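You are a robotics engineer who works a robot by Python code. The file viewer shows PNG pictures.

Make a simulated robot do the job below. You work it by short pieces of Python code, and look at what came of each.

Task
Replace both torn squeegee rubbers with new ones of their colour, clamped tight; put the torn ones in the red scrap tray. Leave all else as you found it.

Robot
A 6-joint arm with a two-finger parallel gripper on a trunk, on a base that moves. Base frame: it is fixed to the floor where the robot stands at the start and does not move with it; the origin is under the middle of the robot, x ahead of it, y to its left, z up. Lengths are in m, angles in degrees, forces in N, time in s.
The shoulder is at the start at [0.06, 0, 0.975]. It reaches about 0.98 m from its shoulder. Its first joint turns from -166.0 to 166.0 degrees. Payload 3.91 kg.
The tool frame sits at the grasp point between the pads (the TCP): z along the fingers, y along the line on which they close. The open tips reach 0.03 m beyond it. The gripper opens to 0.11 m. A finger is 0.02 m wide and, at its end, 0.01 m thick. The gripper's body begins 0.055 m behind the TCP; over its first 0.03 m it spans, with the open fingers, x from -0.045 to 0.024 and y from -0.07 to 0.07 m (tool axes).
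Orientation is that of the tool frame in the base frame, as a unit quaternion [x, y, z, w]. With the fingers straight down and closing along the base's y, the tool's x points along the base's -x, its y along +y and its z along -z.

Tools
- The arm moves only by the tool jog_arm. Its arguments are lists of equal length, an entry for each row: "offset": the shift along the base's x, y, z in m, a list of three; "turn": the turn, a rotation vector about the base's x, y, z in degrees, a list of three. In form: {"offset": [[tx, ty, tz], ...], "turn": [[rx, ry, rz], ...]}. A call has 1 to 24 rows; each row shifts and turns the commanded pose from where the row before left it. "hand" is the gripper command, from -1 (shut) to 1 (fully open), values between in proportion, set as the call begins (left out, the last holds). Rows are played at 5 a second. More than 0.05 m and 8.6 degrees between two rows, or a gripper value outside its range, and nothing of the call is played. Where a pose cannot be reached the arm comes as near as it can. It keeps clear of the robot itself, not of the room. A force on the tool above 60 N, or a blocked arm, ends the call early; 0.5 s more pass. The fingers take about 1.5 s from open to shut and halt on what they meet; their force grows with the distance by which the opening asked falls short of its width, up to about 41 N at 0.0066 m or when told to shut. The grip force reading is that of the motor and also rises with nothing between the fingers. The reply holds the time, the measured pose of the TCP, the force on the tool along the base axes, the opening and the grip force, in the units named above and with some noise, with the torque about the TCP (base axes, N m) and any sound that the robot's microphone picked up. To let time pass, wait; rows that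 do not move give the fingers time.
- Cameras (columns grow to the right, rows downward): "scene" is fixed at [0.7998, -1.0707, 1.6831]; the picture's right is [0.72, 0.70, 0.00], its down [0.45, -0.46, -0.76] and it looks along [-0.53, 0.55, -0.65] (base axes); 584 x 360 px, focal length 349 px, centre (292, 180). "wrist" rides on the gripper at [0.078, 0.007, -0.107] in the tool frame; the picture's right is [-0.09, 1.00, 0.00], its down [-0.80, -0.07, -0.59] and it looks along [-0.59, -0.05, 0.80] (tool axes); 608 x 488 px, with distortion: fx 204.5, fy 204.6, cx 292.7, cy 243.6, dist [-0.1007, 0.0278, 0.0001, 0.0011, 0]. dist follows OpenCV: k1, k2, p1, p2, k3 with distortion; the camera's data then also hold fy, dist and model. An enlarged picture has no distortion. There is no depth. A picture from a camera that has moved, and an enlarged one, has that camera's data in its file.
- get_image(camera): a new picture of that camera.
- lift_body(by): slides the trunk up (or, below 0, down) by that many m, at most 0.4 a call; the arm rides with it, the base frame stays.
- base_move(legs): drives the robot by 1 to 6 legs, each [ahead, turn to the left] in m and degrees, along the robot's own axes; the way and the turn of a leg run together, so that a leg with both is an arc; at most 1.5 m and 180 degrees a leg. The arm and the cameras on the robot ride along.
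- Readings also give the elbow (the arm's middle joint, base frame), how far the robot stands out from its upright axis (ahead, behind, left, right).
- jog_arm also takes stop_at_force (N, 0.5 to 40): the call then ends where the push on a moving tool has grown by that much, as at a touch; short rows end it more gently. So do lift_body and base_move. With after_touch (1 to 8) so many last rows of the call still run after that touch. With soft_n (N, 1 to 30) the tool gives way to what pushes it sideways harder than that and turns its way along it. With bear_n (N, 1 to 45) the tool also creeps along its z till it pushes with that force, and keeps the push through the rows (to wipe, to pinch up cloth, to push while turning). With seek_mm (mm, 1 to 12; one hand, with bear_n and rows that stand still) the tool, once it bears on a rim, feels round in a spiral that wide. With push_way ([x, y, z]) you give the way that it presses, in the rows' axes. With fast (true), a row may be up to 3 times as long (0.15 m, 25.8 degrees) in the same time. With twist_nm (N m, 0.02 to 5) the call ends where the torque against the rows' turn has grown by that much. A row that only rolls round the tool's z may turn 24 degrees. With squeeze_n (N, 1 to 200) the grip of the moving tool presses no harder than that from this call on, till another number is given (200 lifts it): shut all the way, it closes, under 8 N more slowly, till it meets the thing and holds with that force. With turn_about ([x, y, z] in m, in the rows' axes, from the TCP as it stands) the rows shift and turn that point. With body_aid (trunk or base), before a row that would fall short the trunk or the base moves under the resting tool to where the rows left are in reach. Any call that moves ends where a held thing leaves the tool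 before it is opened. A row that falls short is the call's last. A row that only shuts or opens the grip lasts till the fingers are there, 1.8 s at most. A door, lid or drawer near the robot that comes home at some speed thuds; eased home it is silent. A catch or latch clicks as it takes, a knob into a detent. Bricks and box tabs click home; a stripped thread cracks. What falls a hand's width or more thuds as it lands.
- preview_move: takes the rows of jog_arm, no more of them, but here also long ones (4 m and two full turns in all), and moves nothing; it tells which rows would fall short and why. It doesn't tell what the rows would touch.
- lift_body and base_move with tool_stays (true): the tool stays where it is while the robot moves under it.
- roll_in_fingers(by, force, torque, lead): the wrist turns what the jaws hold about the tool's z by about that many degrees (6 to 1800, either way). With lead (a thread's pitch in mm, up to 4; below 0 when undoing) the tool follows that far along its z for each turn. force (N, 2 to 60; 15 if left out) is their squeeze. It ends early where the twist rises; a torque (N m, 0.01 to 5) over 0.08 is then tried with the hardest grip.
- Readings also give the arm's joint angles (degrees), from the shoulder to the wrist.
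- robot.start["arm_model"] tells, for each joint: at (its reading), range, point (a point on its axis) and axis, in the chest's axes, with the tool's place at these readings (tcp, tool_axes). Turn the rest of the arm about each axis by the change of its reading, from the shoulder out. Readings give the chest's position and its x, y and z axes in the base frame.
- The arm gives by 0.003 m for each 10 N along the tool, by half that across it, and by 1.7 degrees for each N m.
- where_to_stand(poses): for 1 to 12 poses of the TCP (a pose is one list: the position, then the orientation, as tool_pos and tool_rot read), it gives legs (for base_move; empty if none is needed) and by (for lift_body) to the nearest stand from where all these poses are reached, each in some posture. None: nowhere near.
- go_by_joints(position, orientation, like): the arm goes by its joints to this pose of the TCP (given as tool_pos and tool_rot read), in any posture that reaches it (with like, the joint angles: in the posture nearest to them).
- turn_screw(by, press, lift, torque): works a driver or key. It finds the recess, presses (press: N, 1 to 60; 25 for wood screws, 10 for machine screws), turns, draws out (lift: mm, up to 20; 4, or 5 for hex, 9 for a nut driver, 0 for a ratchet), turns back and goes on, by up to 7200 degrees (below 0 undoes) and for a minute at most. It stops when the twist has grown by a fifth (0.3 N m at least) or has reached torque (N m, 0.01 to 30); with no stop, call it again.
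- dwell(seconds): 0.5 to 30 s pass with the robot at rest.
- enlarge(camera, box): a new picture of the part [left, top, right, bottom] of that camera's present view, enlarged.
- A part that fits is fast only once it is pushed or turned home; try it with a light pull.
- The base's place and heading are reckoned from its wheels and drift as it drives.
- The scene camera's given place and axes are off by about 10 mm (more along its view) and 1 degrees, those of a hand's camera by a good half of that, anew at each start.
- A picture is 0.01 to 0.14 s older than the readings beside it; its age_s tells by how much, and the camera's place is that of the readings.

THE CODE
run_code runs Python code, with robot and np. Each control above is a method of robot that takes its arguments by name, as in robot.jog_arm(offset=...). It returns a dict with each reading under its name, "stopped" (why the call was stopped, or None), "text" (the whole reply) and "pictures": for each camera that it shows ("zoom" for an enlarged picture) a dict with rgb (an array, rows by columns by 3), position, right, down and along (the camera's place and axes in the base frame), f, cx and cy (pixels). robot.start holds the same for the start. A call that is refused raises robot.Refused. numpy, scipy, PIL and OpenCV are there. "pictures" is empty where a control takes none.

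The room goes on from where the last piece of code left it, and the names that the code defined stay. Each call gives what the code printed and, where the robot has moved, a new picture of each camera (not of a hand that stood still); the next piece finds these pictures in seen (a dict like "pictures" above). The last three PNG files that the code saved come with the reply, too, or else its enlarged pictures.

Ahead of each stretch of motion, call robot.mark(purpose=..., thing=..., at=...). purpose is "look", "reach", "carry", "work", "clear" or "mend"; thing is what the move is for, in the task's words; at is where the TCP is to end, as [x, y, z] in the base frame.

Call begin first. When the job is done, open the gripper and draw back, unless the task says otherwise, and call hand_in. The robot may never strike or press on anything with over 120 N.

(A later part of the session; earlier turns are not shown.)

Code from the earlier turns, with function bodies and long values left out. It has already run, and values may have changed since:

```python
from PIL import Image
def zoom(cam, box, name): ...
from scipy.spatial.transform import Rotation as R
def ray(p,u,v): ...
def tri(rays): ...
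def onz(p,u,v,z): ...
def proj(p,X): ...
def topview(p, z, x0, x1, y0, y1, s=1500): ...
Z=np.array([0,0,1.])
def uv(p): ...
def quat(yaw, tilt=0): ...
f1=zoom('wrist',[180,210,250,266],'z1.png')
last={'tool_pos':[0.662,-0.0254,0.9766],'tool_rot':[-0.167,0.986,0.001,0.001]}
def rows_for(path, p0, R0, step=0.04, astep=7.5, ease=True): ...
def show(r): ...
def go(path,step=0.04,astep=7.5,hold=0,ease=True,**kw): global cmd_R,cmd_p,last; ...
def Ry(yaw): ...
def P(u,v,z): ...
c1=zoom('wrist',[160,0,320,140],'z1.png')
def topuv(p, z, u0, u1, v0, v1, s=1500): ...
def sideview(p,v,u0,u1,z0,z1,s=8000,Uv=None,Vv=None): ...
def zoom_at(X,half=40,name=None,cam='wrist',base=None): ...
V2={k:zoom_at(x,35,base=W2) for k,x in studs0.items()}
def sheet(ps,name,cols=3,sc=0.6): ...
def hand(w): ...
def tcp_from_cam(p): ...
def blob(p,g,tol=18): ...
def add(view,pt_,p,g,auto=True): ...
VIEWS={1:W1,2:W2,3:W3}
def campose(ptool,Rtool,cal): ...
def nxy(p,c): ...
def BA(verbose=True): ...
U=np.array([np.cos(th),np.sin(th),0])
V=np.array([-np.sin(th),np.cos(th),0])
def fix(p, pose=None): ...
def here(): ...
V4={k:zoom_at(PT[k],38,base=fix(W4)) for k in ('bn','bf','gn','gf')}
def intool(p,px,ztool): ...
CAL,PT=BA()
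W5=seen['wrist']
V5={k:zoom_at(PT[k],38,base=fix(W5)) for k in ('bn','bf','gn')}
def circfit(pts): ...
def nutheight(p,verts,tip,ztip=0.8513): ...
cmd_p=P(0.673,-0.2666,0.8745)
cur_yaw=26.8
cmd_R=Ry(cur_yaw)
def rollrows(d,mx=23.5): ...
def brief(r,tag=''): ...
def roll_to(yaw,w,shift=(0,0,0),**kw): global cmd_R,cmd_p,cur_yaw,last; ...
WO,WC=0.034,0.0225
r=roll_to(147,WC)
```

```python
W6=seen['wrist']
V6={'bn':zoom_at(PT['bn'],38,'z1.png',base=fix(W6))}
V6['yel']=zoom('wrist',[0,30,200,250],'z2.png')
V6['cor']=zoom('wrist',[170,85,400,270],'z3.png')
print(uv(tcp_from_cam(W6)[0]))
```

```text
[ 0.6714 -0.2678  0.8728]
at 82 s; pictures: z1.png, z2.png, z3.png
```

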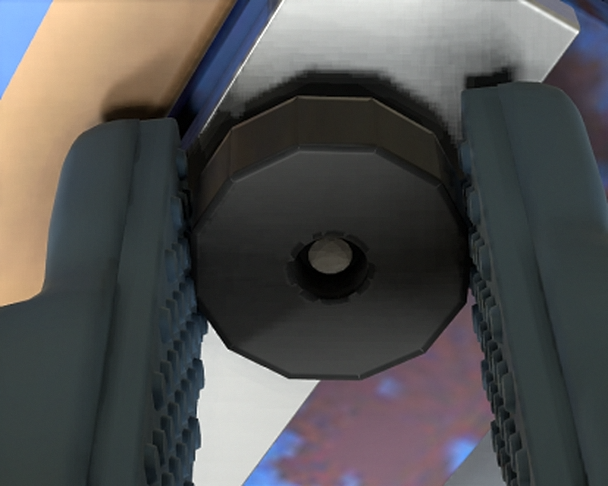

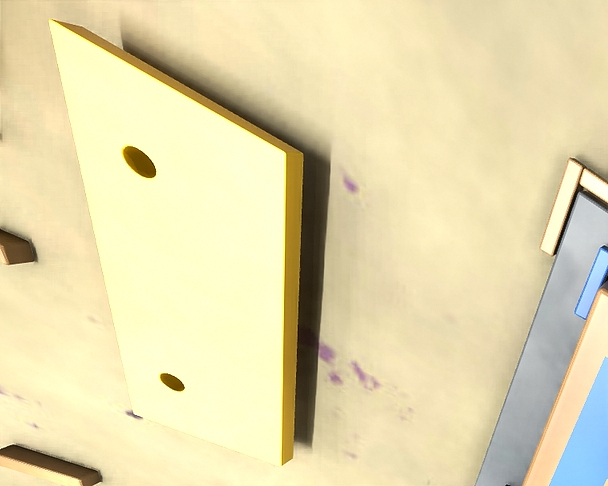

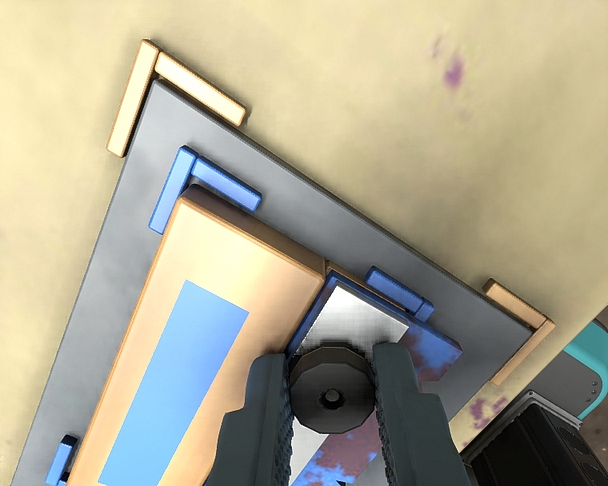

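```python
VIEWS[6]=W6
for n,a,b in [('y1',(156,331),(140,162)),('y2',(431,303),(172,382)),('yc1',(40,219),(287,153)),('yc2',(85,384),(50,20)),('yc3',(513,170),(282,465))]:
    add(2,n,V2['yel'],a,False);add(6,n,V6['yel'],b,False)
add(1,'spot',f1,(391,124),False);add(2,'spot',c1,(54,308),False);add(6,'spot',V6['cor'],(454,73),False)
add(2,'spot2',V2['yel'],(60,173),False);add(6,'spot2',V6['yel'],(350,185),False)
CAL,PT=BA()
print(nutheight(V6['bn'],[(300,146),(377,147),(444,181),(424,353),(359,379),(289,378),(227,348),(194,294),(192,233),(230,178)],(329,256)))
print(intool(V6['bn'],(329,256),0.8725-0.8513))
```

```text
rms 0.5225041327709887 rot deg [-0.7675  0.1505  0.7273] [0.1655 0.1404 0.1399] pos mm [ 3.6123 -2.1807  2.5586] [0.5338 0.5904 1.1094] fing [-0.2908  0.9519 -0.0962]
dv [[ 0.375  -0.4794  1.0707 -0.0771 -0.1627  0.2184]
 [-0.2252 -0.2031 -0.7037 -0.1488 -0.1446 -0.5061]
 [-1.094   0.5005 -0.2249  0.2395  0.2641  0.5086]
 [ 0.1439 -0.0693 -0.0964  0.0284  0.036  -0.6729]
 [ 0.8003  0.2513 -0.0458  0.02   -0.1825  0.3454]]
bc1 [ 0.7179 -0.06    0.8374] [ 0.6589 -0.2913  0.8374]
bc2 [0.6756 0.062  0.8378] [ 0.6588 -0.1621  0.8378]
bc3 [ 0.7421 -0.0514  0.8378] [ 0.6846 -0.2911  0.8378]
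bc4 [0.6999 0.0708 0.8381] [ 0.6846 -0.1617  0.8381]
bf [0.6956 0.0434 0.8529] [ 0.6717 -0.1863  0.8529]
bn [ 0.722  -0.0325  0.8529] [ 0.6717 -0.2666  0.8529]
gf [0.6437 0.193  0.853 ] [ 0.6715 -0.0279  0.853 ]
gn [0.67   0.1172 0.8531] [ 0.6716 -0.1081  0.8531]
l1 [ 0.7531 -0.0269  0.8379] [ 0.703  -0.2715  0.8379]
l2 [0.7235 0.058  0.8383] [ 0.7028 -0.1815  0.8383]
l3 [ 0.772  -0.0206  0.8376] [ 0.7229 -0.2716  0.8376]
l4 [0.7422 0.0647 0.8388] [ 0.7226 -0.1814  0.8388]
of [0.5918 0.3426 0.8531] [0.6713 0.1304 0.8531]
on [0.6181 0.2668 0.8532] [0.6714 0.0502 0.8532]
pl [ 0.6798 -0.0908  0.8173] [ 0.6128 -0.3079  0.8173]
r1 [ 0.6966 -0.0672  0.832 ] [ 0.6365 -0.2911  0.832 ]
r2 [0.6542 0.0553 0.8326] [ 0.6364 -0.1615  0.8326]
spot [ 0.7622 -0.1092  0.8098] [ 0.6847 -0.3523  0.8098]
spot2 [0.8615 0.0138 0.8103] [ 0.8187 -0.2684  0.8103]
y1 [0.8955 0.047  0.825 ] [ 0.8617 -0.2481  0.825 ]
y2 [0.8691 0.1226 0.8255] [ 0.8615 -0.1681  0.8255]
yc1 [0.8701 0.012  0.8246] [ 0.8262 -0.273   0.8246]
yc2 [0.9172 0.0286 0.825 ] [ 0.8762 -0.2727  0.825 ]
yc3 [0.8278 0.1348 0.8244] [ 0.8264 -0.143   0.8244]
[ 0.92    0.0396  0.8169 -0.2228 -0.1928 -0.2516 -0.0636  0.5473 -0.7259
  0.2245  0.257   0.1318 -0.5226  0.1845]
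((np.float64(0.0002613195407733932), np.float64(0.853399999999999), np.float64(0.013281855789945372)), array([ 0.6704, -0.2667,  0.8513]))
[-0.0015 -0.0002  0.0212]
at 82 s; pictures: none, as the robot has not moved
```

```python
def nutpic():
    return robot.enlarge(camera='wrist',box=[258,200,334,261])['pictures']['zoom']
pics=[nutpic()]
for i in range(3):
    r=roll_to(-153,WO,(0,0,0.00083));brief(r,'back')
    r=roll_to(147,WC);brief(r,'turn')
    pics.append(nutpic())
sheet(pics,'z1.png',cols=2,sc=0.9)
```

```text
back t 85.8 uv [ 0.6725 -0.2666  0.873 ] F [0.0, 0.3, 0.0] M [-0.02, 0.0, -0.03] w 0.034 gf 0.2 j7 139.9 
turn t 89.6 uv [ 0.6724 -0.2672  0.8736] F [-0.3, -0.1, 0.6] M [0.01, -0.01, 0.01] w 0.0248 gf 15.2 j7 -159.3 
back t 93.5 uv [ 0.6719 -0.2662  0.8742] F [-0.2, 0.3, 0.3] M [0.03, 0.02, 0.01] w 0.034 gf 0.1 j7 140.1 
turn t 97.4 uv [ 0.6723 -0.266   0.8741] F [0.4, 0.3, 0.7] M [-0.01, 0.01, -0.02] w 0.0238 gf 8.6 j7 -159.4 
back t 101.3 uv [ 0.6714 -0.267   0.8761] F [0.5, -0.5, -0.2] M [0.0, -0.01, -0.01] w 0.0339 gf 0.0 j7 139.8 
turn t 105.4 uv [ 0.6721 -0.2666  0.8748] F [0.1, -0.1, 1.1] M [-0.01, 0.0, 0.02] w 0.0248 gf 15.1 j7 -159.3
at 105 s; pictures: scene, wrist, z1.png
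```

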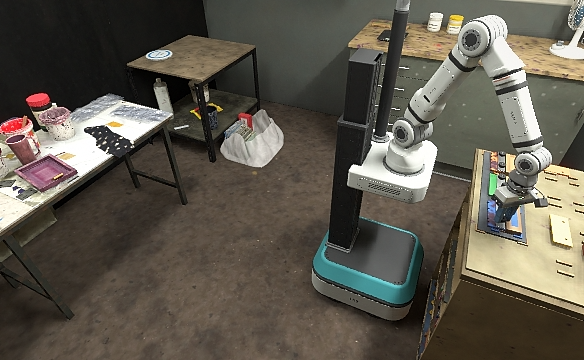

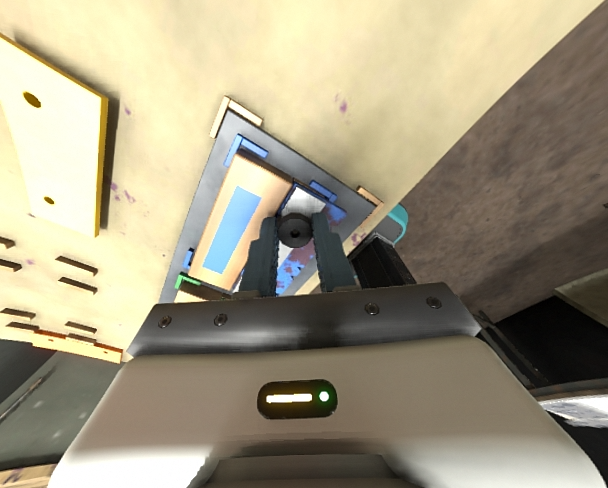

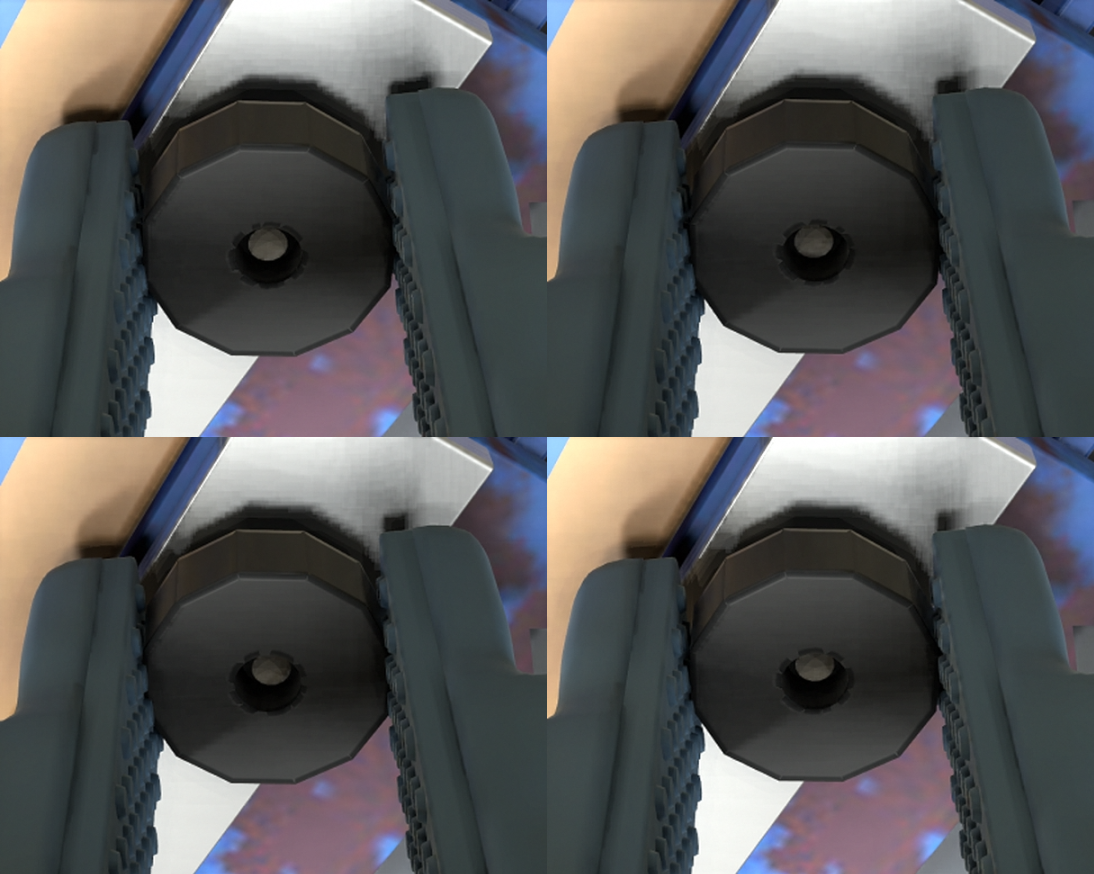

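```python
pa=nutpic();ca=zoom('wrist',[170,85,400,270],'z2.png')
r=go([(cmd_p+0.003*Z,cmd_R)],hold=3)
pb=nutpic();cb=zoom('wrist',[170,85,400,270],'z3.png')
sheet([pa,pb],'z1.png',cols=2,sc=0.9)
```

```text
t 106.2 pos [ 0.723  -0.033   0.8771] uv [ 0.6725 -0.2674  0.8771] cmd-meas [0.0002 0.0009 0.0014] eul [147.   -0.3  -0.3] F [-0.5, 0.1, 0.1] M [0.0, -0.05, -0.01] w 0.0248 gf 15.6 J [31.7, 16.2, 0.0, 125.5, -0.4, 37.9, -159.2] stopped None
   > mean force: [0.13, -0.23, -0.35]
   > joints allow a turn about the tool's z of: [330.0, -10.0]
at 106 s; pictures: scene, wrist, z2.png, z3.png, z1.png
```

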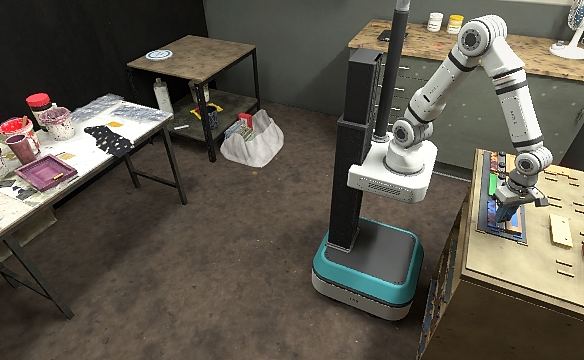

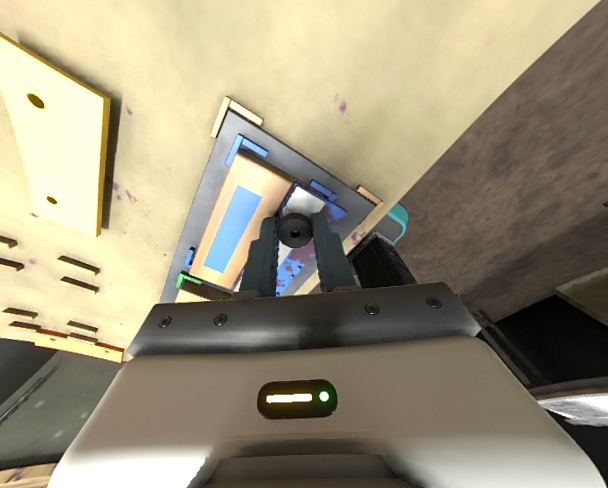

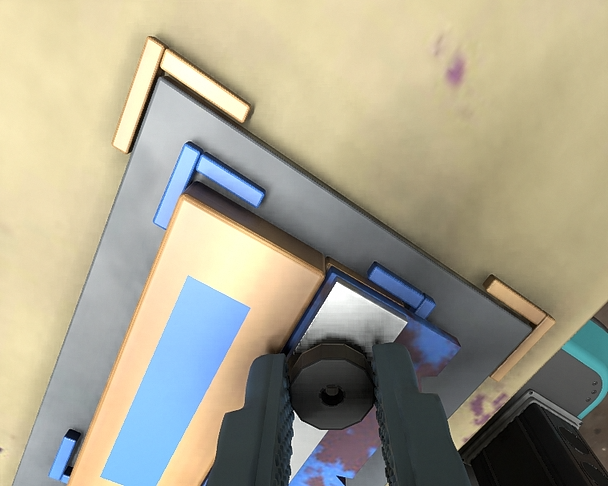

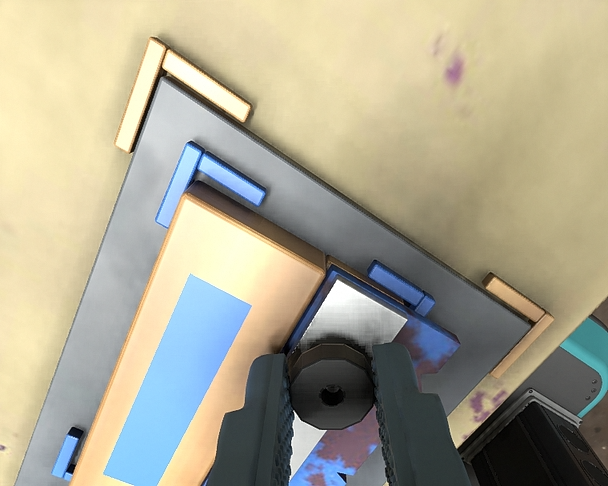

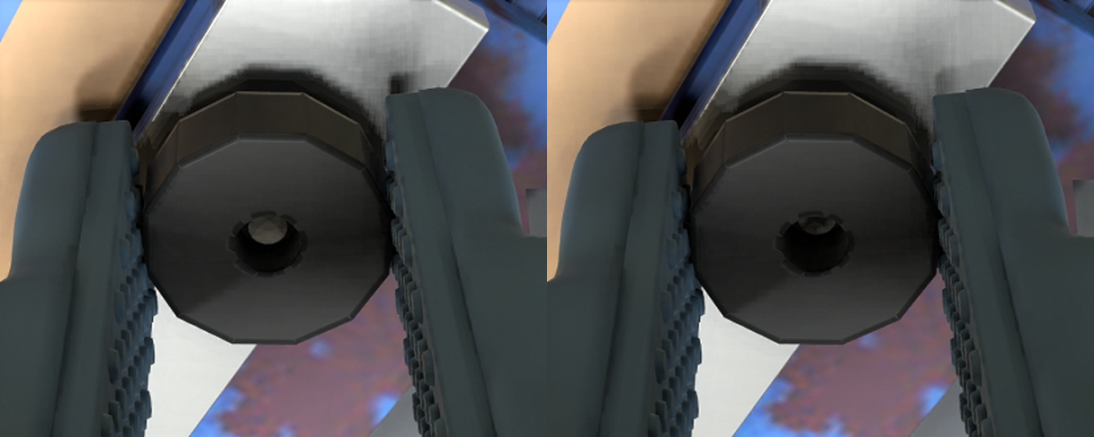

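```python
def goy(path,step=0.04,astep=7.5,hold=0,ease=True,**kw):
    # path of (pos, yaw); yaw may run over any range
    global cur_yaw
    full=[];p_=cmd_p;y_=cur_yaw
    for p,y in path:
        n=max(1,int(np.ceil(abs(y-y_)/60)))
        for i in range(1,n+1): full.append((p_+(np.array(p)-p_)*i/n,Ry(y_+(y-y_)*i/n)))
        p_=np.array(p);y_=y
    r=go(full,step,astep,hold,ease,**kw);cur_yaw=y_
    return r
def meas(r):
    return np.array(r['tool_pos'])
NUT={}
spot=P(0.788,-0.267,0.852)
robot.mark(purpose="carry", thing="first thumb nut of the blue squeegee", at=list(spot-0.007*Z))
r=goy([(cmd_p+0.022*Z,147)],step=0.015)
r=goy([(cmd_p+0.01*Z+0.03*U,117),(spot+0.045*Z-0.01*U,42),(spot+0.015*Z,27),(spot,27)],step=0.025,astep=14,fast=True)
pn=nutpic();Image.fromarray(pn['rgb']).save('z1.png')
```

```text
t 107.2 pos [ 0.7228 -0.0317  0.8988] uv [ 0.6728 -0.2661  0.8988] cmd-meas [ 0.0004 -0.0004  0.0017] eul [147.   -0.4  -0.3] F [-0.3, -0.2, -0.2] M [0.0, 0.0, 0.02] w 0.0248 gf 15.3 J [31.7, 13.7, 0.0, 124.4, -0.3, 41.5, -159.2] stopped None
   > joints allow a turn about the tool's z of: [330.0, -10.0]
t 109.8 pos [0.8311 0.0051 0.8505] uv [ 0.7872 -0.2667  0.8505] cmd-meas [0.0009 0.     0.0015] eul [27.1  0.4 -0.1] F [-0.4, -0.4, 0.7] M [0.0, 0.02, -0.03] w 0.0248 gf 15.4 J [25.1, 30.0, 0.0, 107.3, -0.2, 43.1, -32.7] stopped None
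   > joints allow a turn about the tool's z of: [200.0, -140.0]
at 110 s; pictures: scene, wrist, z1.png
```

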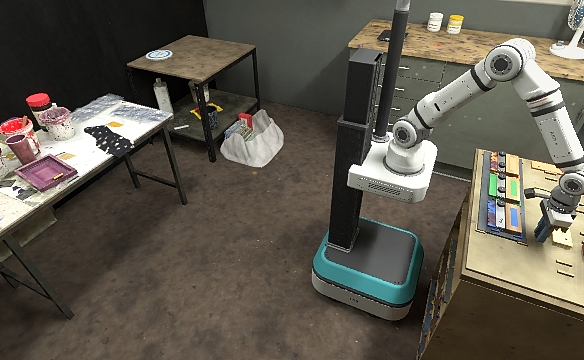

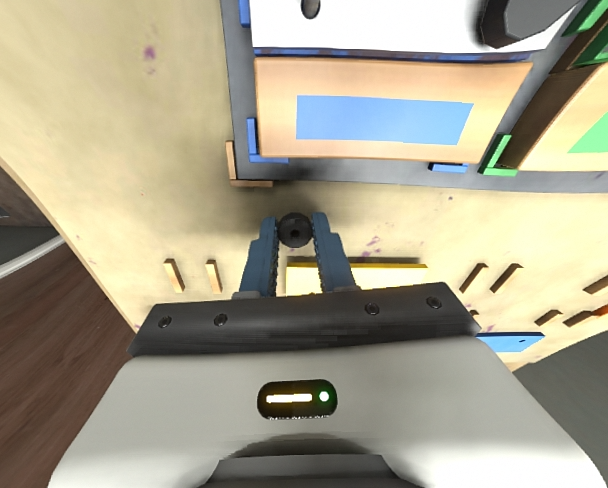

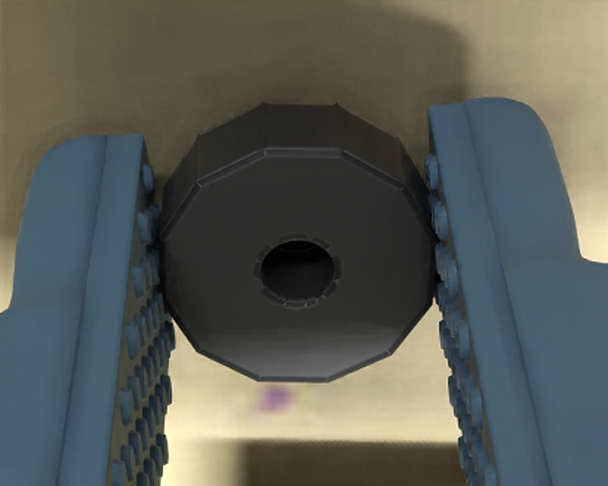

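```python
cmd_R=R.from_rotvec(np.radians([-0.2,0.4,0]))*Ry(27.05);cmd_p=cmd_p+np.array([-0.0005,0,-0.0013])
tgt=spot.copy();tgt[2]=0.838
r=goy([(tgt,27)],step=0.003,ease=False,stop_at_force=2.5)
print(uv(tcp_from_cam(robot.get_image(camera='wrist')['pictures']['wrist'])[0]))
Image.fromarray(nutpic()['rgb']).save('z1.png')
```

```text
t 111.3 pos [0.8324 0.0035 0.8428] uv [ 0.7879 -0.2687  0.8428] cmd-meas [-0.0004  0.0016 -0.0048] eul [27.1 -0.2 -0.1] F [1.2, 0.9, 0.9] M [0.02, -0.01, 0.03] w 0.0248 gf 15.5 J [25.2, 30.6, 0.0, 107.9, -0.1, 41.3, -32.9] stopped stopped in row 5: the force on the tool changed by as much as was asked; the commanded pose now lies on the row's line, as far along as the tool got
   > joints allow a turn about the tool's z of: [200.0, -140.0]
   > stopped in row 5: the force on the tool changed by as much as was asked; the commanded pose now lies on the row's line, as far along as the tool got
[ 0.7888 -0.2681  0.8438]
at 111 s; pictures: scene, wrist, z1.png
```

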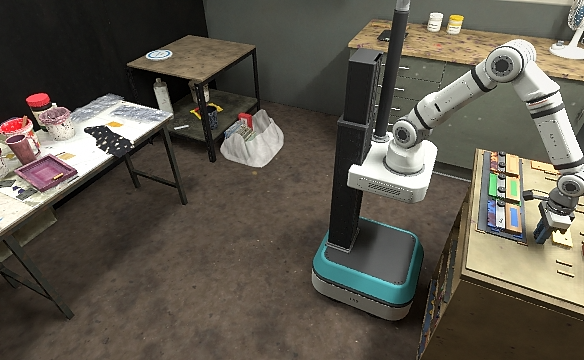

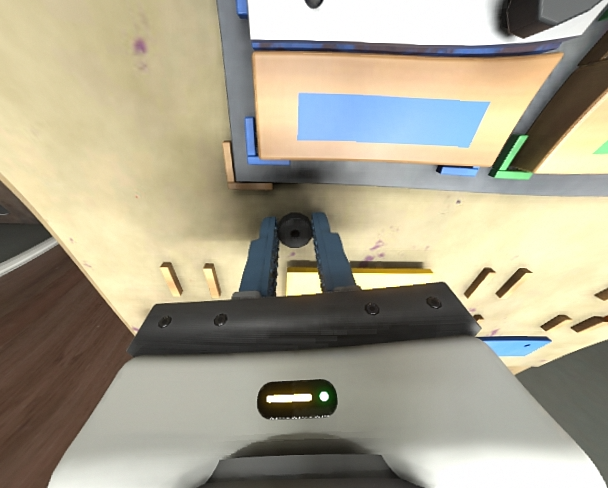

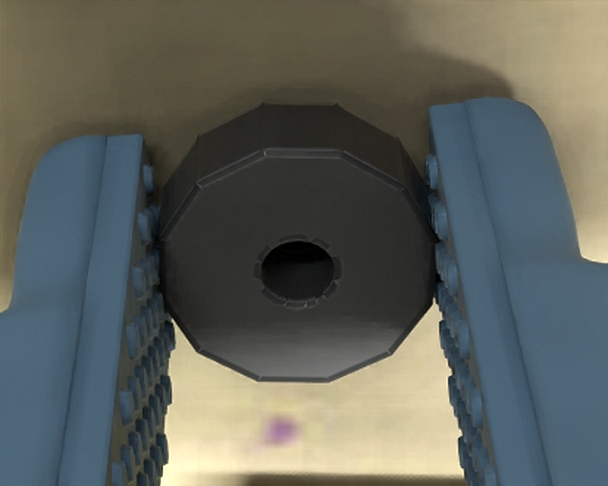

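```python
cmd_p=np.array([tgt[0],tgt[1],0.8431]);NUT['bn']=(cmd_p.copy(),27)
q=fix(V5['bf']);vs=[onz(q,*v,0.8517) for v in [(334,137),(392,153),(423,195),(417,250),(375,303),(312,340),(250,352),(196,339),(164,303),(162,251),(199,195),(263,153)]]
def flatyaw(vs):
    c,rr=circfit(vs);a=np.angle(np.mean([np.exp(12j*np.arctan2(v[1]-c[1],v[0]-c[0])) for v in vs]))/12
    return (np.degrees(a)+15)%30,c,rr
print(flatyaw(vs))
fy=flatyaw(vs)[0];y0=fy-180 if fy-180>-168 else fy-150
print(y0)
robot.mark(purpose="clear", thing="first thumb nut of the blue squeegee", at=list(cmd_p+0.03*Z))
r=robot.jog_arm(offset=[[0,0,0]],turn=[[0,0,0]],hand=hand(0.038))
hov=P(0.672,-0.186,0.889)
robot.mark(purpose="reach", thing="second thumb nut of the blue squeegee", at=list(hov-0.018*Z))
r=goy([(cmd_p+0.025*Z,27),(cmd_p+0.052*Z-0.015*U+0.01*V,0),(hov+0.008*Z,y0+25),(hov,y0)],step=0.025,astep=20,fast=True)
W7=robot.get_image(camera='wrist')['pictures']['wrist']
n7=zoom_at(P(0.672,-0.186,0.852),38,'z1.png',base=fix(W7))
```

```text
(np.float64(5.230929167484421), array([0.6969, 0.0438]), np.float64(0.01289160401411199))
-144.76907083251558
t 114.8 pos [0.6952 0.0429 0.8892] uv [ 0.6711 -0.1866  0.8892] cmd-meas [ 0.0007  0.0009 -0.0002] eul [-145.2   -0.1   -0.1] F [-0.6, -0.4, -1.4] M [-0.04, 0.02, -0.02] w 0.0379 gf 0.1 J [21.2, 10.7, 0.0, 130.9, -0.2, 38.2, 143.3] stopped None
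   > joints allow a turn about the tool's z of: [30.0, -310.0]
at 115 s; pictures: scene, wrist, z1.png
```

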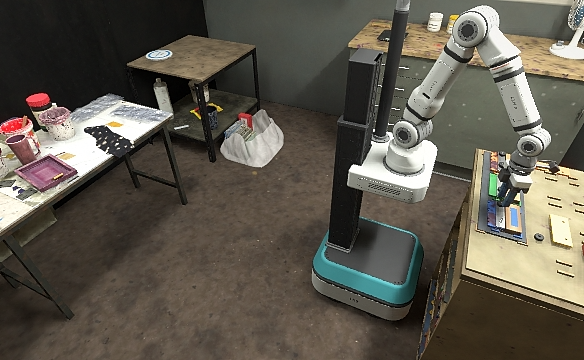

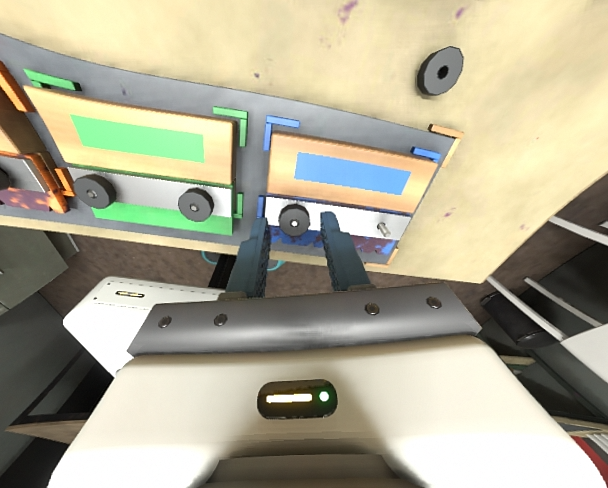

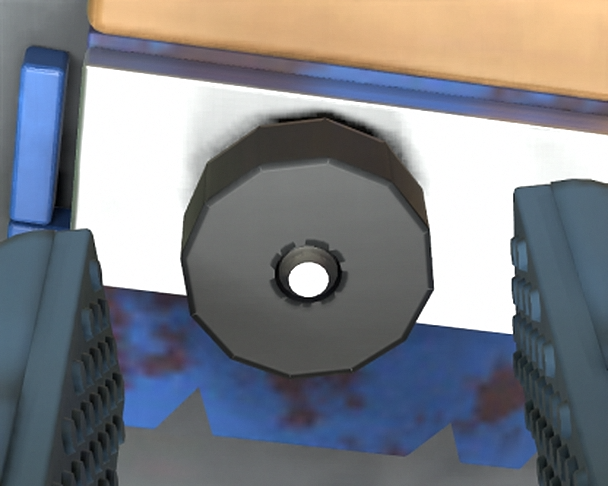

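```python
VIEWS[7]=W7
V7={k:zoom_at(PT[k],38,base=fix(W7)) for k in ('gn','gf','bn')}
for k in ('gn','gf'): print(proj(fix(V7[k]),PT[k]))
sheet([V7['gn'],V7['gf']],'z1.png',cols=2,sc=1)
Image.fromarray(V7['bn']['rgb']).save('z2.png')
V7['back']=zoom('wrist',[300,0,500,160],'z3.png')
```

```text
[314.5084 251.2668]
[301.4605 246.8622]
at 115 s; pictures: z1.png, z2.png, z3.png
```

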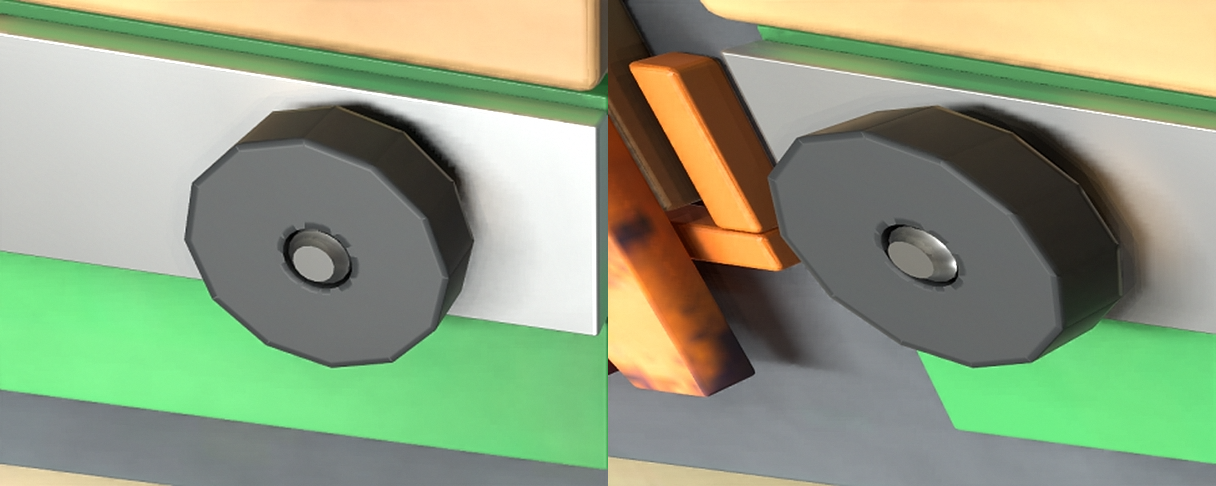

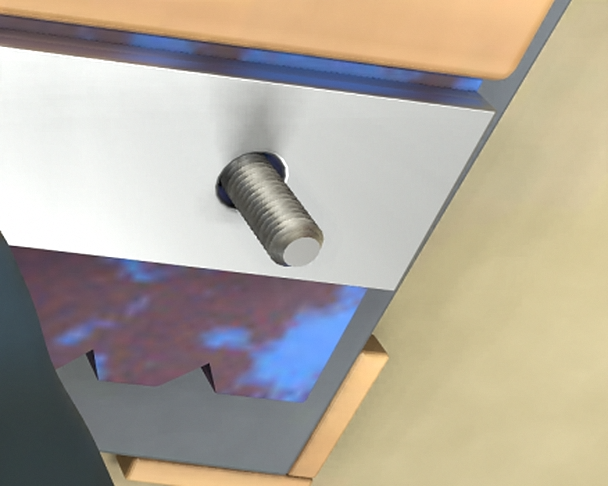

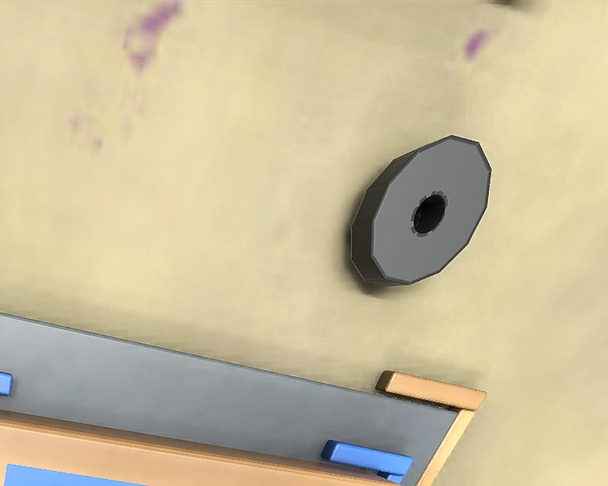

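```python
add(7,'gn',V7['gn'],(313,264));add(7,'gf',V7['gf'],(911-608,259));add(7,'spot2',V7['back'],(476,43),False)
CAL,PT=BA()
ZT=np.mean([PT[k][2] for k in ('gn','gf','bn','bf')])
q=fix(n7,here());tip=blob(n7,(308,279))[0]
print(uv(onz(q,*tip,ZT)),uv(onz(fix(n7),*tip,ZT)),uv(tcp_from_cam(W7)[0]),uv(cmd_p))
print(flatyaw([onz(q,*v,ZT-0.0012) for v in [(328,159),(385,181),(424,228),(432,289),(409,340),(354,371),(290,376),(231,359),(191,316),(186,259),(213,205),(264,168)]]))
```

```text
7 gn (313, 264) [313.5845 263.7122] 1018
7 gf (303, 259) [308.3769 256.6136] 1470
rms 0.5292506567228416 rot deg [-0.6579  0.1187  0.7622] [0.0677 0.1155 0.1129] pos mm [ 3.9234 -1.8202  2.2474] [0.4673 0.2955 1.082 ] fing [-0.2568  1.07   -0.082 ]
dv [[ 0.3339 -0.3721  1.0782 -0.0268 -0.1434  0.2656]
 [-0.4103 -0.1604 -0.7669 -0.0536 -0.1525 -0.4955]
 [-1.1349  0.5205 -0.1055  0.2392  0.2651  0.541 ]
 [ 0.1557 -0.1011  0.078  -0.0559  0.0063 -0.6807]
 [ 0.3064  0.1476 -0.0179 -0.0682 -0.1091  0.4602]
 [ 0.7492 -0.0344 -0.266   0.1605  0.0284 -0.1019]]
bc1 [ 0.7177 -0.0601  0.8381] [ 0.6586 -0.2913  0.8381]
bc2 [0.6755 0.0618 0.8383] [ 0.6586 -0.1622  0.8383]
bc3 [ 0.7418 -0.0516  0.8386] [ 0.6843 -0.2911  0.8386]
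bc4 [0.6997 0.0706 0.8385] [ 0.6844 -0.1619  0.8385]
bf [0.6954 0.0433 0.8534] [ 0.6714 -0.1863  0.8534]
bn [ 0.7217 -0.0326  0.8536] [ 0.6714 -0.2666  0.8536]
gf [0.6436 0.1928 0.8532] [ 0.6713 -0.0281  0.8532]
gn [0.6698 0.117  0.8535] [ 0.6713 -0.1083  0.8535]
l1 [ 0.7528 -0.027   0.8386] [ 0.7027 -0.2715  0.8386]
l2 [0.7233 0.0578 0.8388] [ 0.7025 -0.1817  0.8388]
l3 [ 0.7717 -0.0207  0.8383] [ 0.7225 -0.2717  0.8383]
l4 [0.742  0.0644 0.8393] [ 0.7223 -0.1815  0.8393]
of [0.5918 0.3423 0.853 ] [0.6712 0.1301 0.853 ]
on [0.6181 0.2665 0.8532] [0.6712 0.05   0.8532]
pl [ 0.6795 -0.0909  0.818 ] [ 0.6125 -0.3079  0.818 ]
r1 [ 0.6964 -0.0673  0.8327] [ 0.6362 -0.2911  0.8327]
r2 [0.6541 0.0551 0.833 ] [ 0.6362 -0.1616  0.833 ]
spot [ 0.762  -0.1094  0.8105] [ 0.6844 -0.3523  0.8105]
spot2 [0.8612 0.0135 0.811 ] [ 0.8183 -0.2686  0.811 ]
y1 [0.8952 0.0467 0.8257] [ 0.8613 -0.2484  0.8257]
y2 [0.8689 0.1222 0.8263] [ 0.8611 -0.1684  0.8263]
yc1 [0.8698 0.0117 0.8251] [ 0.8259 -0.2732  0.8251]
yc2 [0.9169 0.0282 0.8256] [ 0.8758 -0.2729  0.8256]
yc3 [0.8275 0.1344 0.8252] [ 0.826  -0.1433  0.8252]
[ 1.0747 -0.0362  1.0178 -0.3234 -0.3983 -0.1072 -0.2303  0.747  -1.0997
  0.2513  0.3168  0.1963 -0.8137  0.2031]
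[ 0.6705 -0.1862  0.8534] [ 0.669  -0.1868  0.8534] [ 0.6707 -0.1864  0.8895] [ 0.672 -0.186  0.889]
(np.float64(6.443528134596129), array([0.6945, 0.043 ]), np.float64(0.012784453096022065))
at 115 s; pictures: none, as the robot has not moved
```

```python
tgt=P(0.6705,-0.1862,0.8712)
r=goy([(tgt+0.008*Z,-143.6),(tgt,-143.6)],step=0.012,hand=hand(0.034))
robot.mark(purpose="work", thing="second thumb nut of the blue squeegee", at=list(tgt))
pics=[nutpic()]
r=roll_to(156.4,0.018);brief(r,'turn');pics.append(nutpic())
for i in range(3):
    r=roll_to(-143.6,WO,(0,0,0.00083));brief(r,'back')
    r=roll_to(156.4,WC);brief(r,'turn')
    pics.append(nutpic())
sheet(pics,'z1.png',cols=3,sc=0.7)
```

```text
t 115.7 pos [0.6944 0.0434 0.8705] uv [ 0.6705 -0.1859  0.8705] cmd-meas [ 0.0001 -0.0003  0.0007] eul [-143.7   -0.2   -0.2] F [0.0, 1.0, 0.0] M [0.02, 0.05, 0.01] w 0.034 gf 0.1 J [21.4, 12.9, 0.0, 131.9, -0.2, 35.1, 141.9] stopped None
   > joints allow a turn about the tool's z of: [30.0, -310.0]
turn t 119.5 uv [ 0.6706 -0.1874  0.8724] F [0.3, 1.2, 0.3] M [-0.02, 0.03, -0.08] w 0.0232 gf 37.9 j7 -158.4 
back t 123.4 uv [ 0.6713 -0.1871  0.8723] F [-0.1, 1.1, -0.5] M [0.02, 0.01, 0.0] w 0.0339 gf 0.0 j7 141.4 
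turn t 127.1 uv [ 0.6694 -0.1868  0.8728] F [-0.3, -0.2, 3.0] M [0.03, 0.01, -0.04] w 0.0246 gf 11.8 j7 -158.7 
back t 131.0 uv [ 0.6687 -0.1865  0.8737] F [0.2, 1.4, -0.5] M [-0.02, 0.01, 0.04] w 0.0339 gf 0.0 j7 141.9 
turn t 134.8 uv [ 0.6697 -0.1866  0.8738] F [-1.7, -1.9, 3.5] M [0.02, 0.01, -0.05] w 0.025 gf 14.6 j7 -158.5 
back t 138.4 uv [ 0.6698 -0.1867  0.8731] F [1.3, 0.2, -0.2] M [0.0, -0.01, -0.04] w 0.0343 gf 0.0 j7 141.7 
turn t 142.1 uv [ 0.6709 -0.1867  0.8753] F [-0.2, 0.8, 1.1] M [-0.02, 0.0, -0.02] w 0.0238 gf 6.5 j7 -158.6
at 142 s; pictures: scene, wrist, z1.png
```

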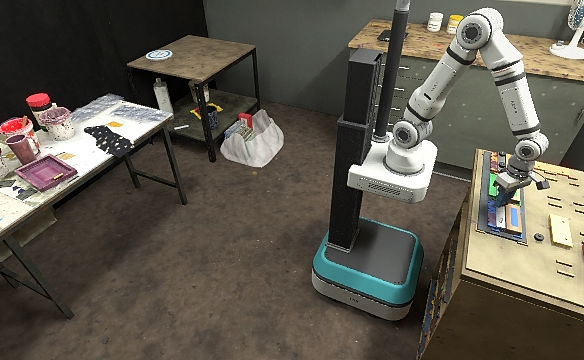

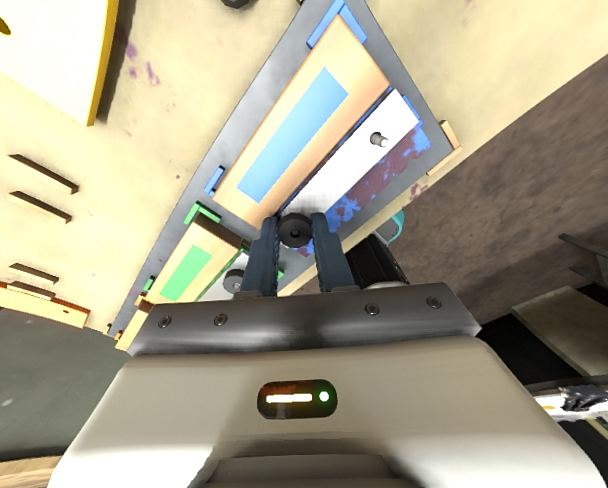

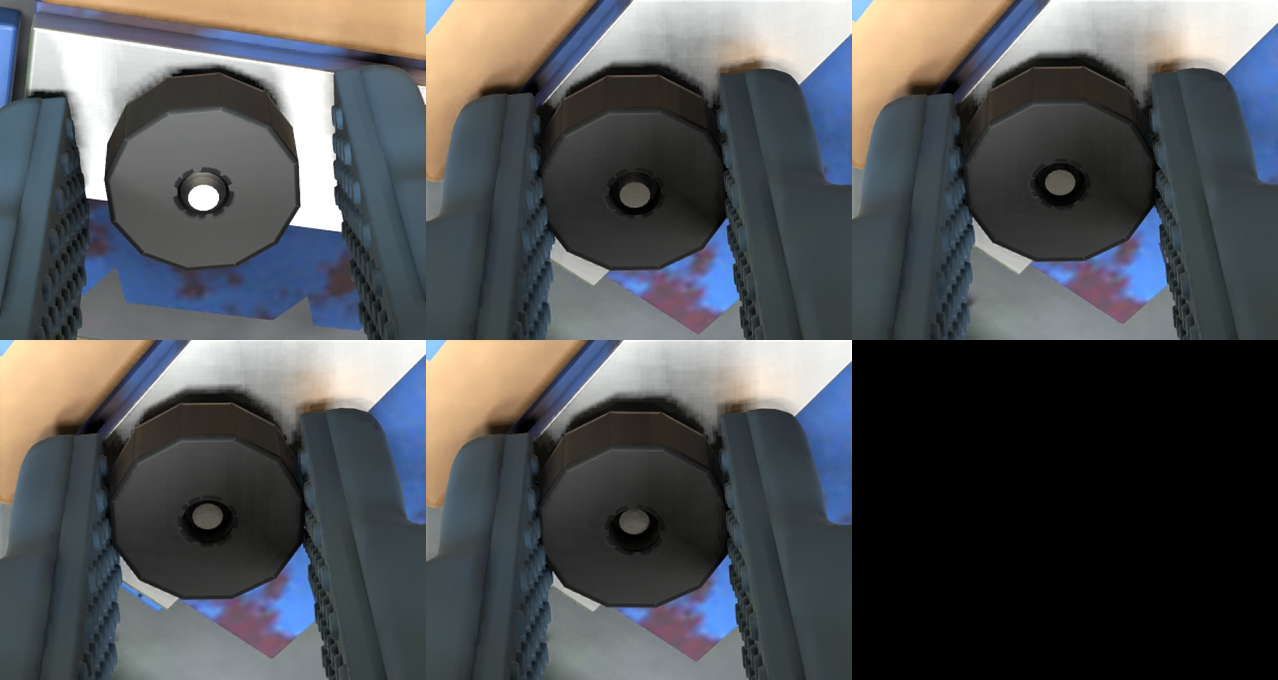

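```python
pa=nutpic();ca=zoom('wrist',[170,0,480,250],'z2.png')
r=go([(cmd_p+0.003*Z,cmd_R)],hold=3)
pb=nutpic();cb=zoom('wrist',[170,0,480,250],'z3.png')
sheet([pa,pb],'z1.png',cols=2,sc=0.9)
```

```text
t 142.9 pos [0.695  0.0429 0.8763] uv [ 0.6709 -0.1865  0.8763] cmd-meas [-0.0005  0.0002  0.0004] eul [156.2   0.2  -0.1] F [0.1, 0.4, -1.8] M [0.02, 0.01, 0.03] w 0.0238 gf 6.5 J [21.4, 12.4, 0.0, 131.5, 0.0, 36.4, -158.5] stopped None
   > mean force: [0.22, -0.23, -2.29]
   > joints allow a turn about the tool's z of: [330.0, -10.0]
at 143 s; pictures: scene, wrist, z2.png, z3.png, z1.png
```

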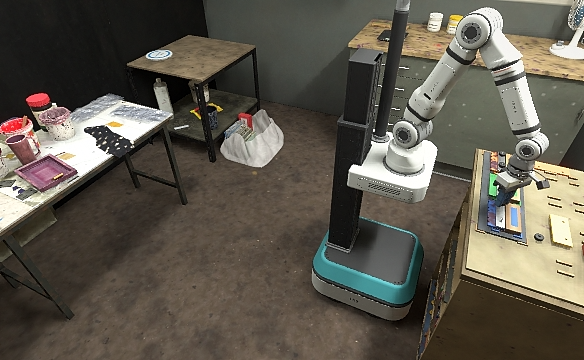

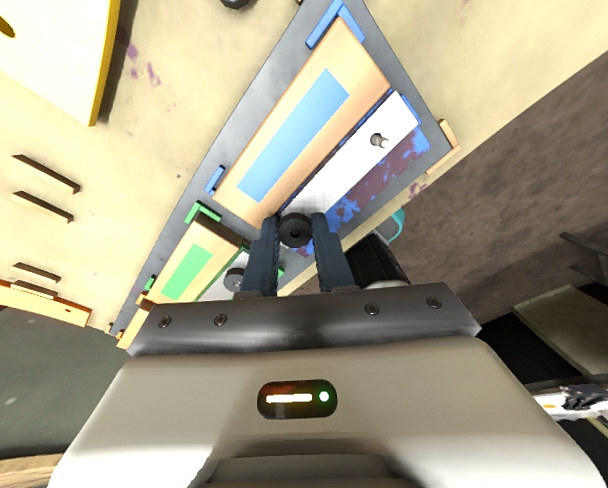

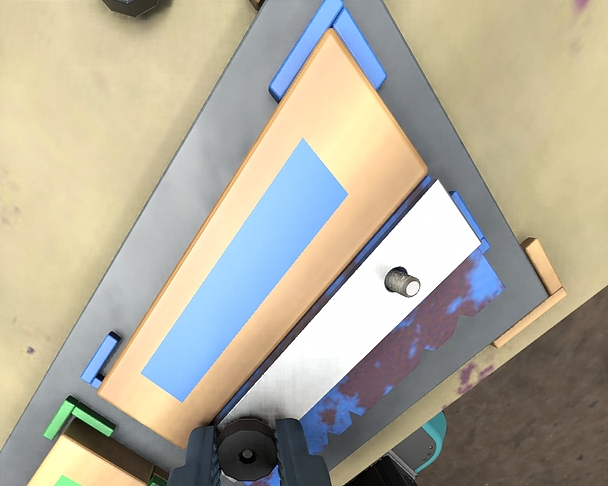

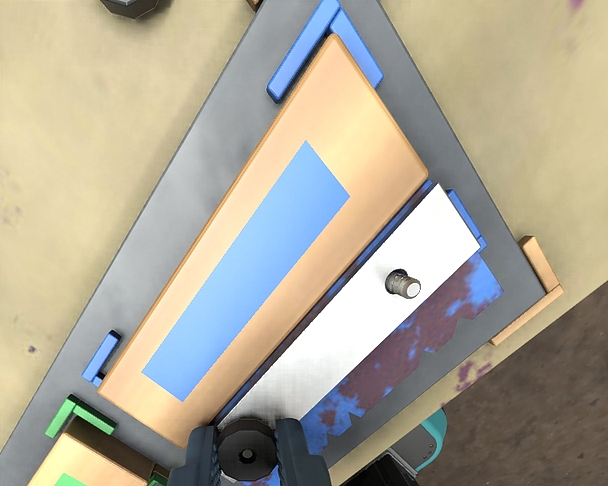

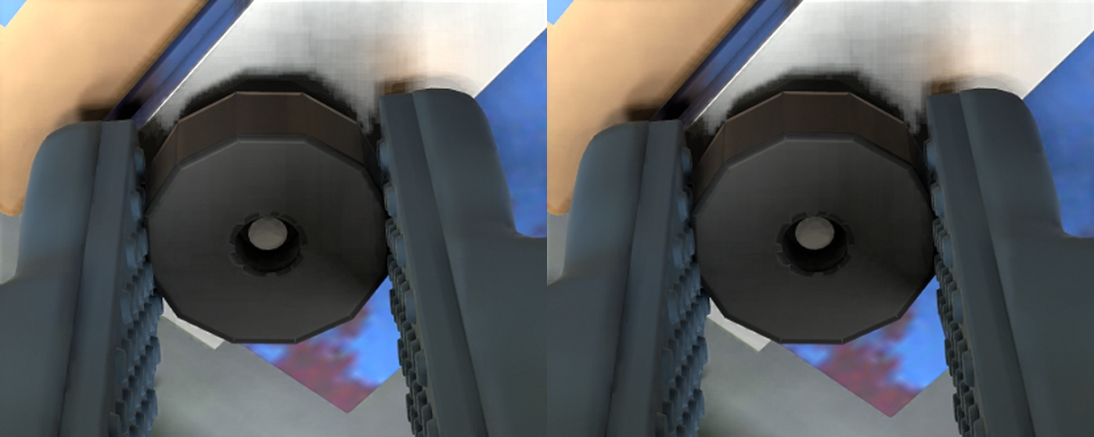

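```python
r=go([(cmd_p-0.003*Z,cmd_R)])
r=roll_to(-143.6,WO,(0,0,0.0008));brief(r,'back')
r=roll_to(156.4,0.0215);brief(r,'turn')
pa=nutpic()
r=go([(cmd_p+0.003*Z,cmd_R)],hold=3)
pb=nutpic()
sheet([pa,pb],'z1.png',cols=2,sc=0.9)
```

```text
t 143.6 pos [0.6945 0.0418 0.8734] uv [ 0.67   -0.1874  0.8734] cmd-meas [0.     0.0013 0.0003] eul [156.2   0.1  -0.1] F [-1.1, 0.0, 0.4] M [0.01, 0.03, 0.01] w 0.0238 gf 6.9 J [21.5, 12.5, 0.0, 131.7, -0.1, 35.9, -158.5] stopped None
   > joints allow a turn about the tool's z of: [330.0, -10.0]
back t 147.3 uv [ 0.6709 -0.1859  0.8745] F [-0.2, -0.6, 0.0] M [-0.03, 0.01, -0.01] w 0.034 gf 0.1 j7 141.1 
turn t 151.5 uv [ 0.6706 -0.1851  0.8747] F [-0.2, 0.3, 0.6] M [-0.01, -0.01, 0.01] w 0.0248 gf 19.1 j7 -158.7 
t 152.4 pos [0.6942 0.0417 0.8785] uv [ 0.6697 -0.1874  0.8785] cmd-meas [ 0.0003  0.0014 -0.001 ] eul [156.3  -0.1  -0. ] F [-0.5, 0.3, 0.3] M [-0.01, -0.02, -0.03] w 0.0248 gf 19.9 J [21.5, 12.0, 0.0, 131.7, 0.0, 36.3, -158.7] stopped None
   > mean force: [0.19, 0.04, -0.16]
   > joints allow a turn about the tool's z of: [330.0, -10.0]
at 152 s; pictures: scene, wrist, z1.png
```

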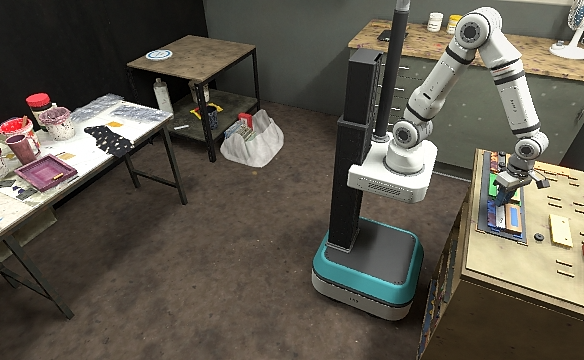

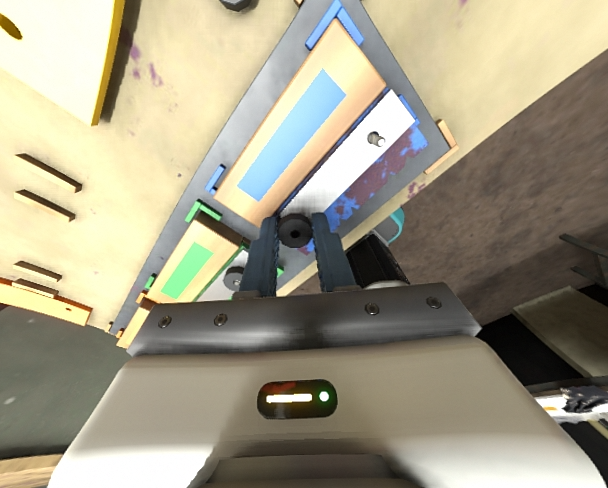

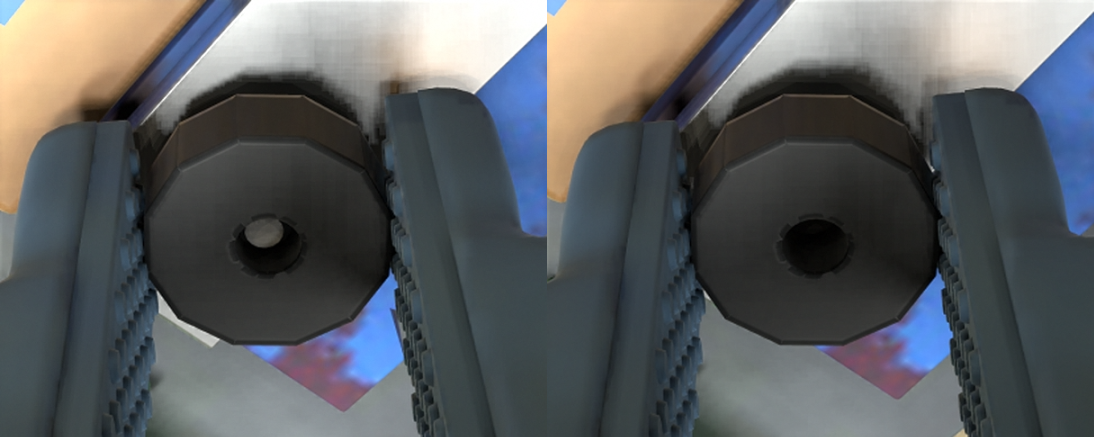

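```python
spot=P(0.787,-0.19,0.848)
robot.mark(purpose="carry", thing="second thumb nut of the blue squeegee", at=list(spot-0.005*Z))
r=goy([(cmd_p+0.022*Z,156.4),(cmd_p+0.03*Z+0.025*U,141),(spot+0.05*Z-0.015*U,103),(spot+0.02*Z,96.4),(spot,96.4)],step=0.022,astep=8)
tgt=spot.copy();tgt[2]=0.839
r=goy([(tgt,96.4)],step=0.003,ease=False,stop_at_force=2.5)
t_=tcp_from_cam(robot.get_image(camera='wrist')['pictures']['wrist'])[0];print(uv(t_))
cmd_p[2]=(t_[2]+r['tool_pos'][2])/2
NUT['bf']=(cmd_p.copy(),96.4)
```

```text
t 155.3 pos [0.8027 0.0759 0.8492] uv [ 0.7834 -0.1905  0.8492] cmd-meas [ 0.0032  0.0017 -0.0012] eul [96.6 -0.2 -0.3] F [0.4, -0.2, -0.7] M [0.0, -0.05, 0.01] w 0.0248 gf 19.7 J [16.8, 26.8, 0.0, 113.7, -0.4, 39.4, -93.8] stopped None
   > joints allow a turn about the tool's z of: [260.0, -80.0]
t 156.7 pos [0.805  0.0761 0.8431] uv [ 0.7857 -0.1911  0.8431] cmd-meas [ 0.0009  0.0015 -0.0041] eul [96.6 -0.2 -0.3] F [-0.3, -0.5, 1.0] M [0.01, 0.02, -0.01] w 0.0248 gf 19.3 J [16.8, 27.5, 0.0, 113.5, -0.4, 38.8, -93.8] stopped stopped in row 4: the force on the tool changed by as much as was asked; the commanded pose now lies on the row's line, as far along as the tool got
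   > joints allow a turn about the tool's z of: [260.0, -80.0]
   > stopped in row 4: the force on the tool changed by as much as was asked; the commanded pose now lies on the row's line, as far along as the tool got
[ 0.7852 -0.1901  0.844 ]
at 157 s; pictures: scene, wrist
```

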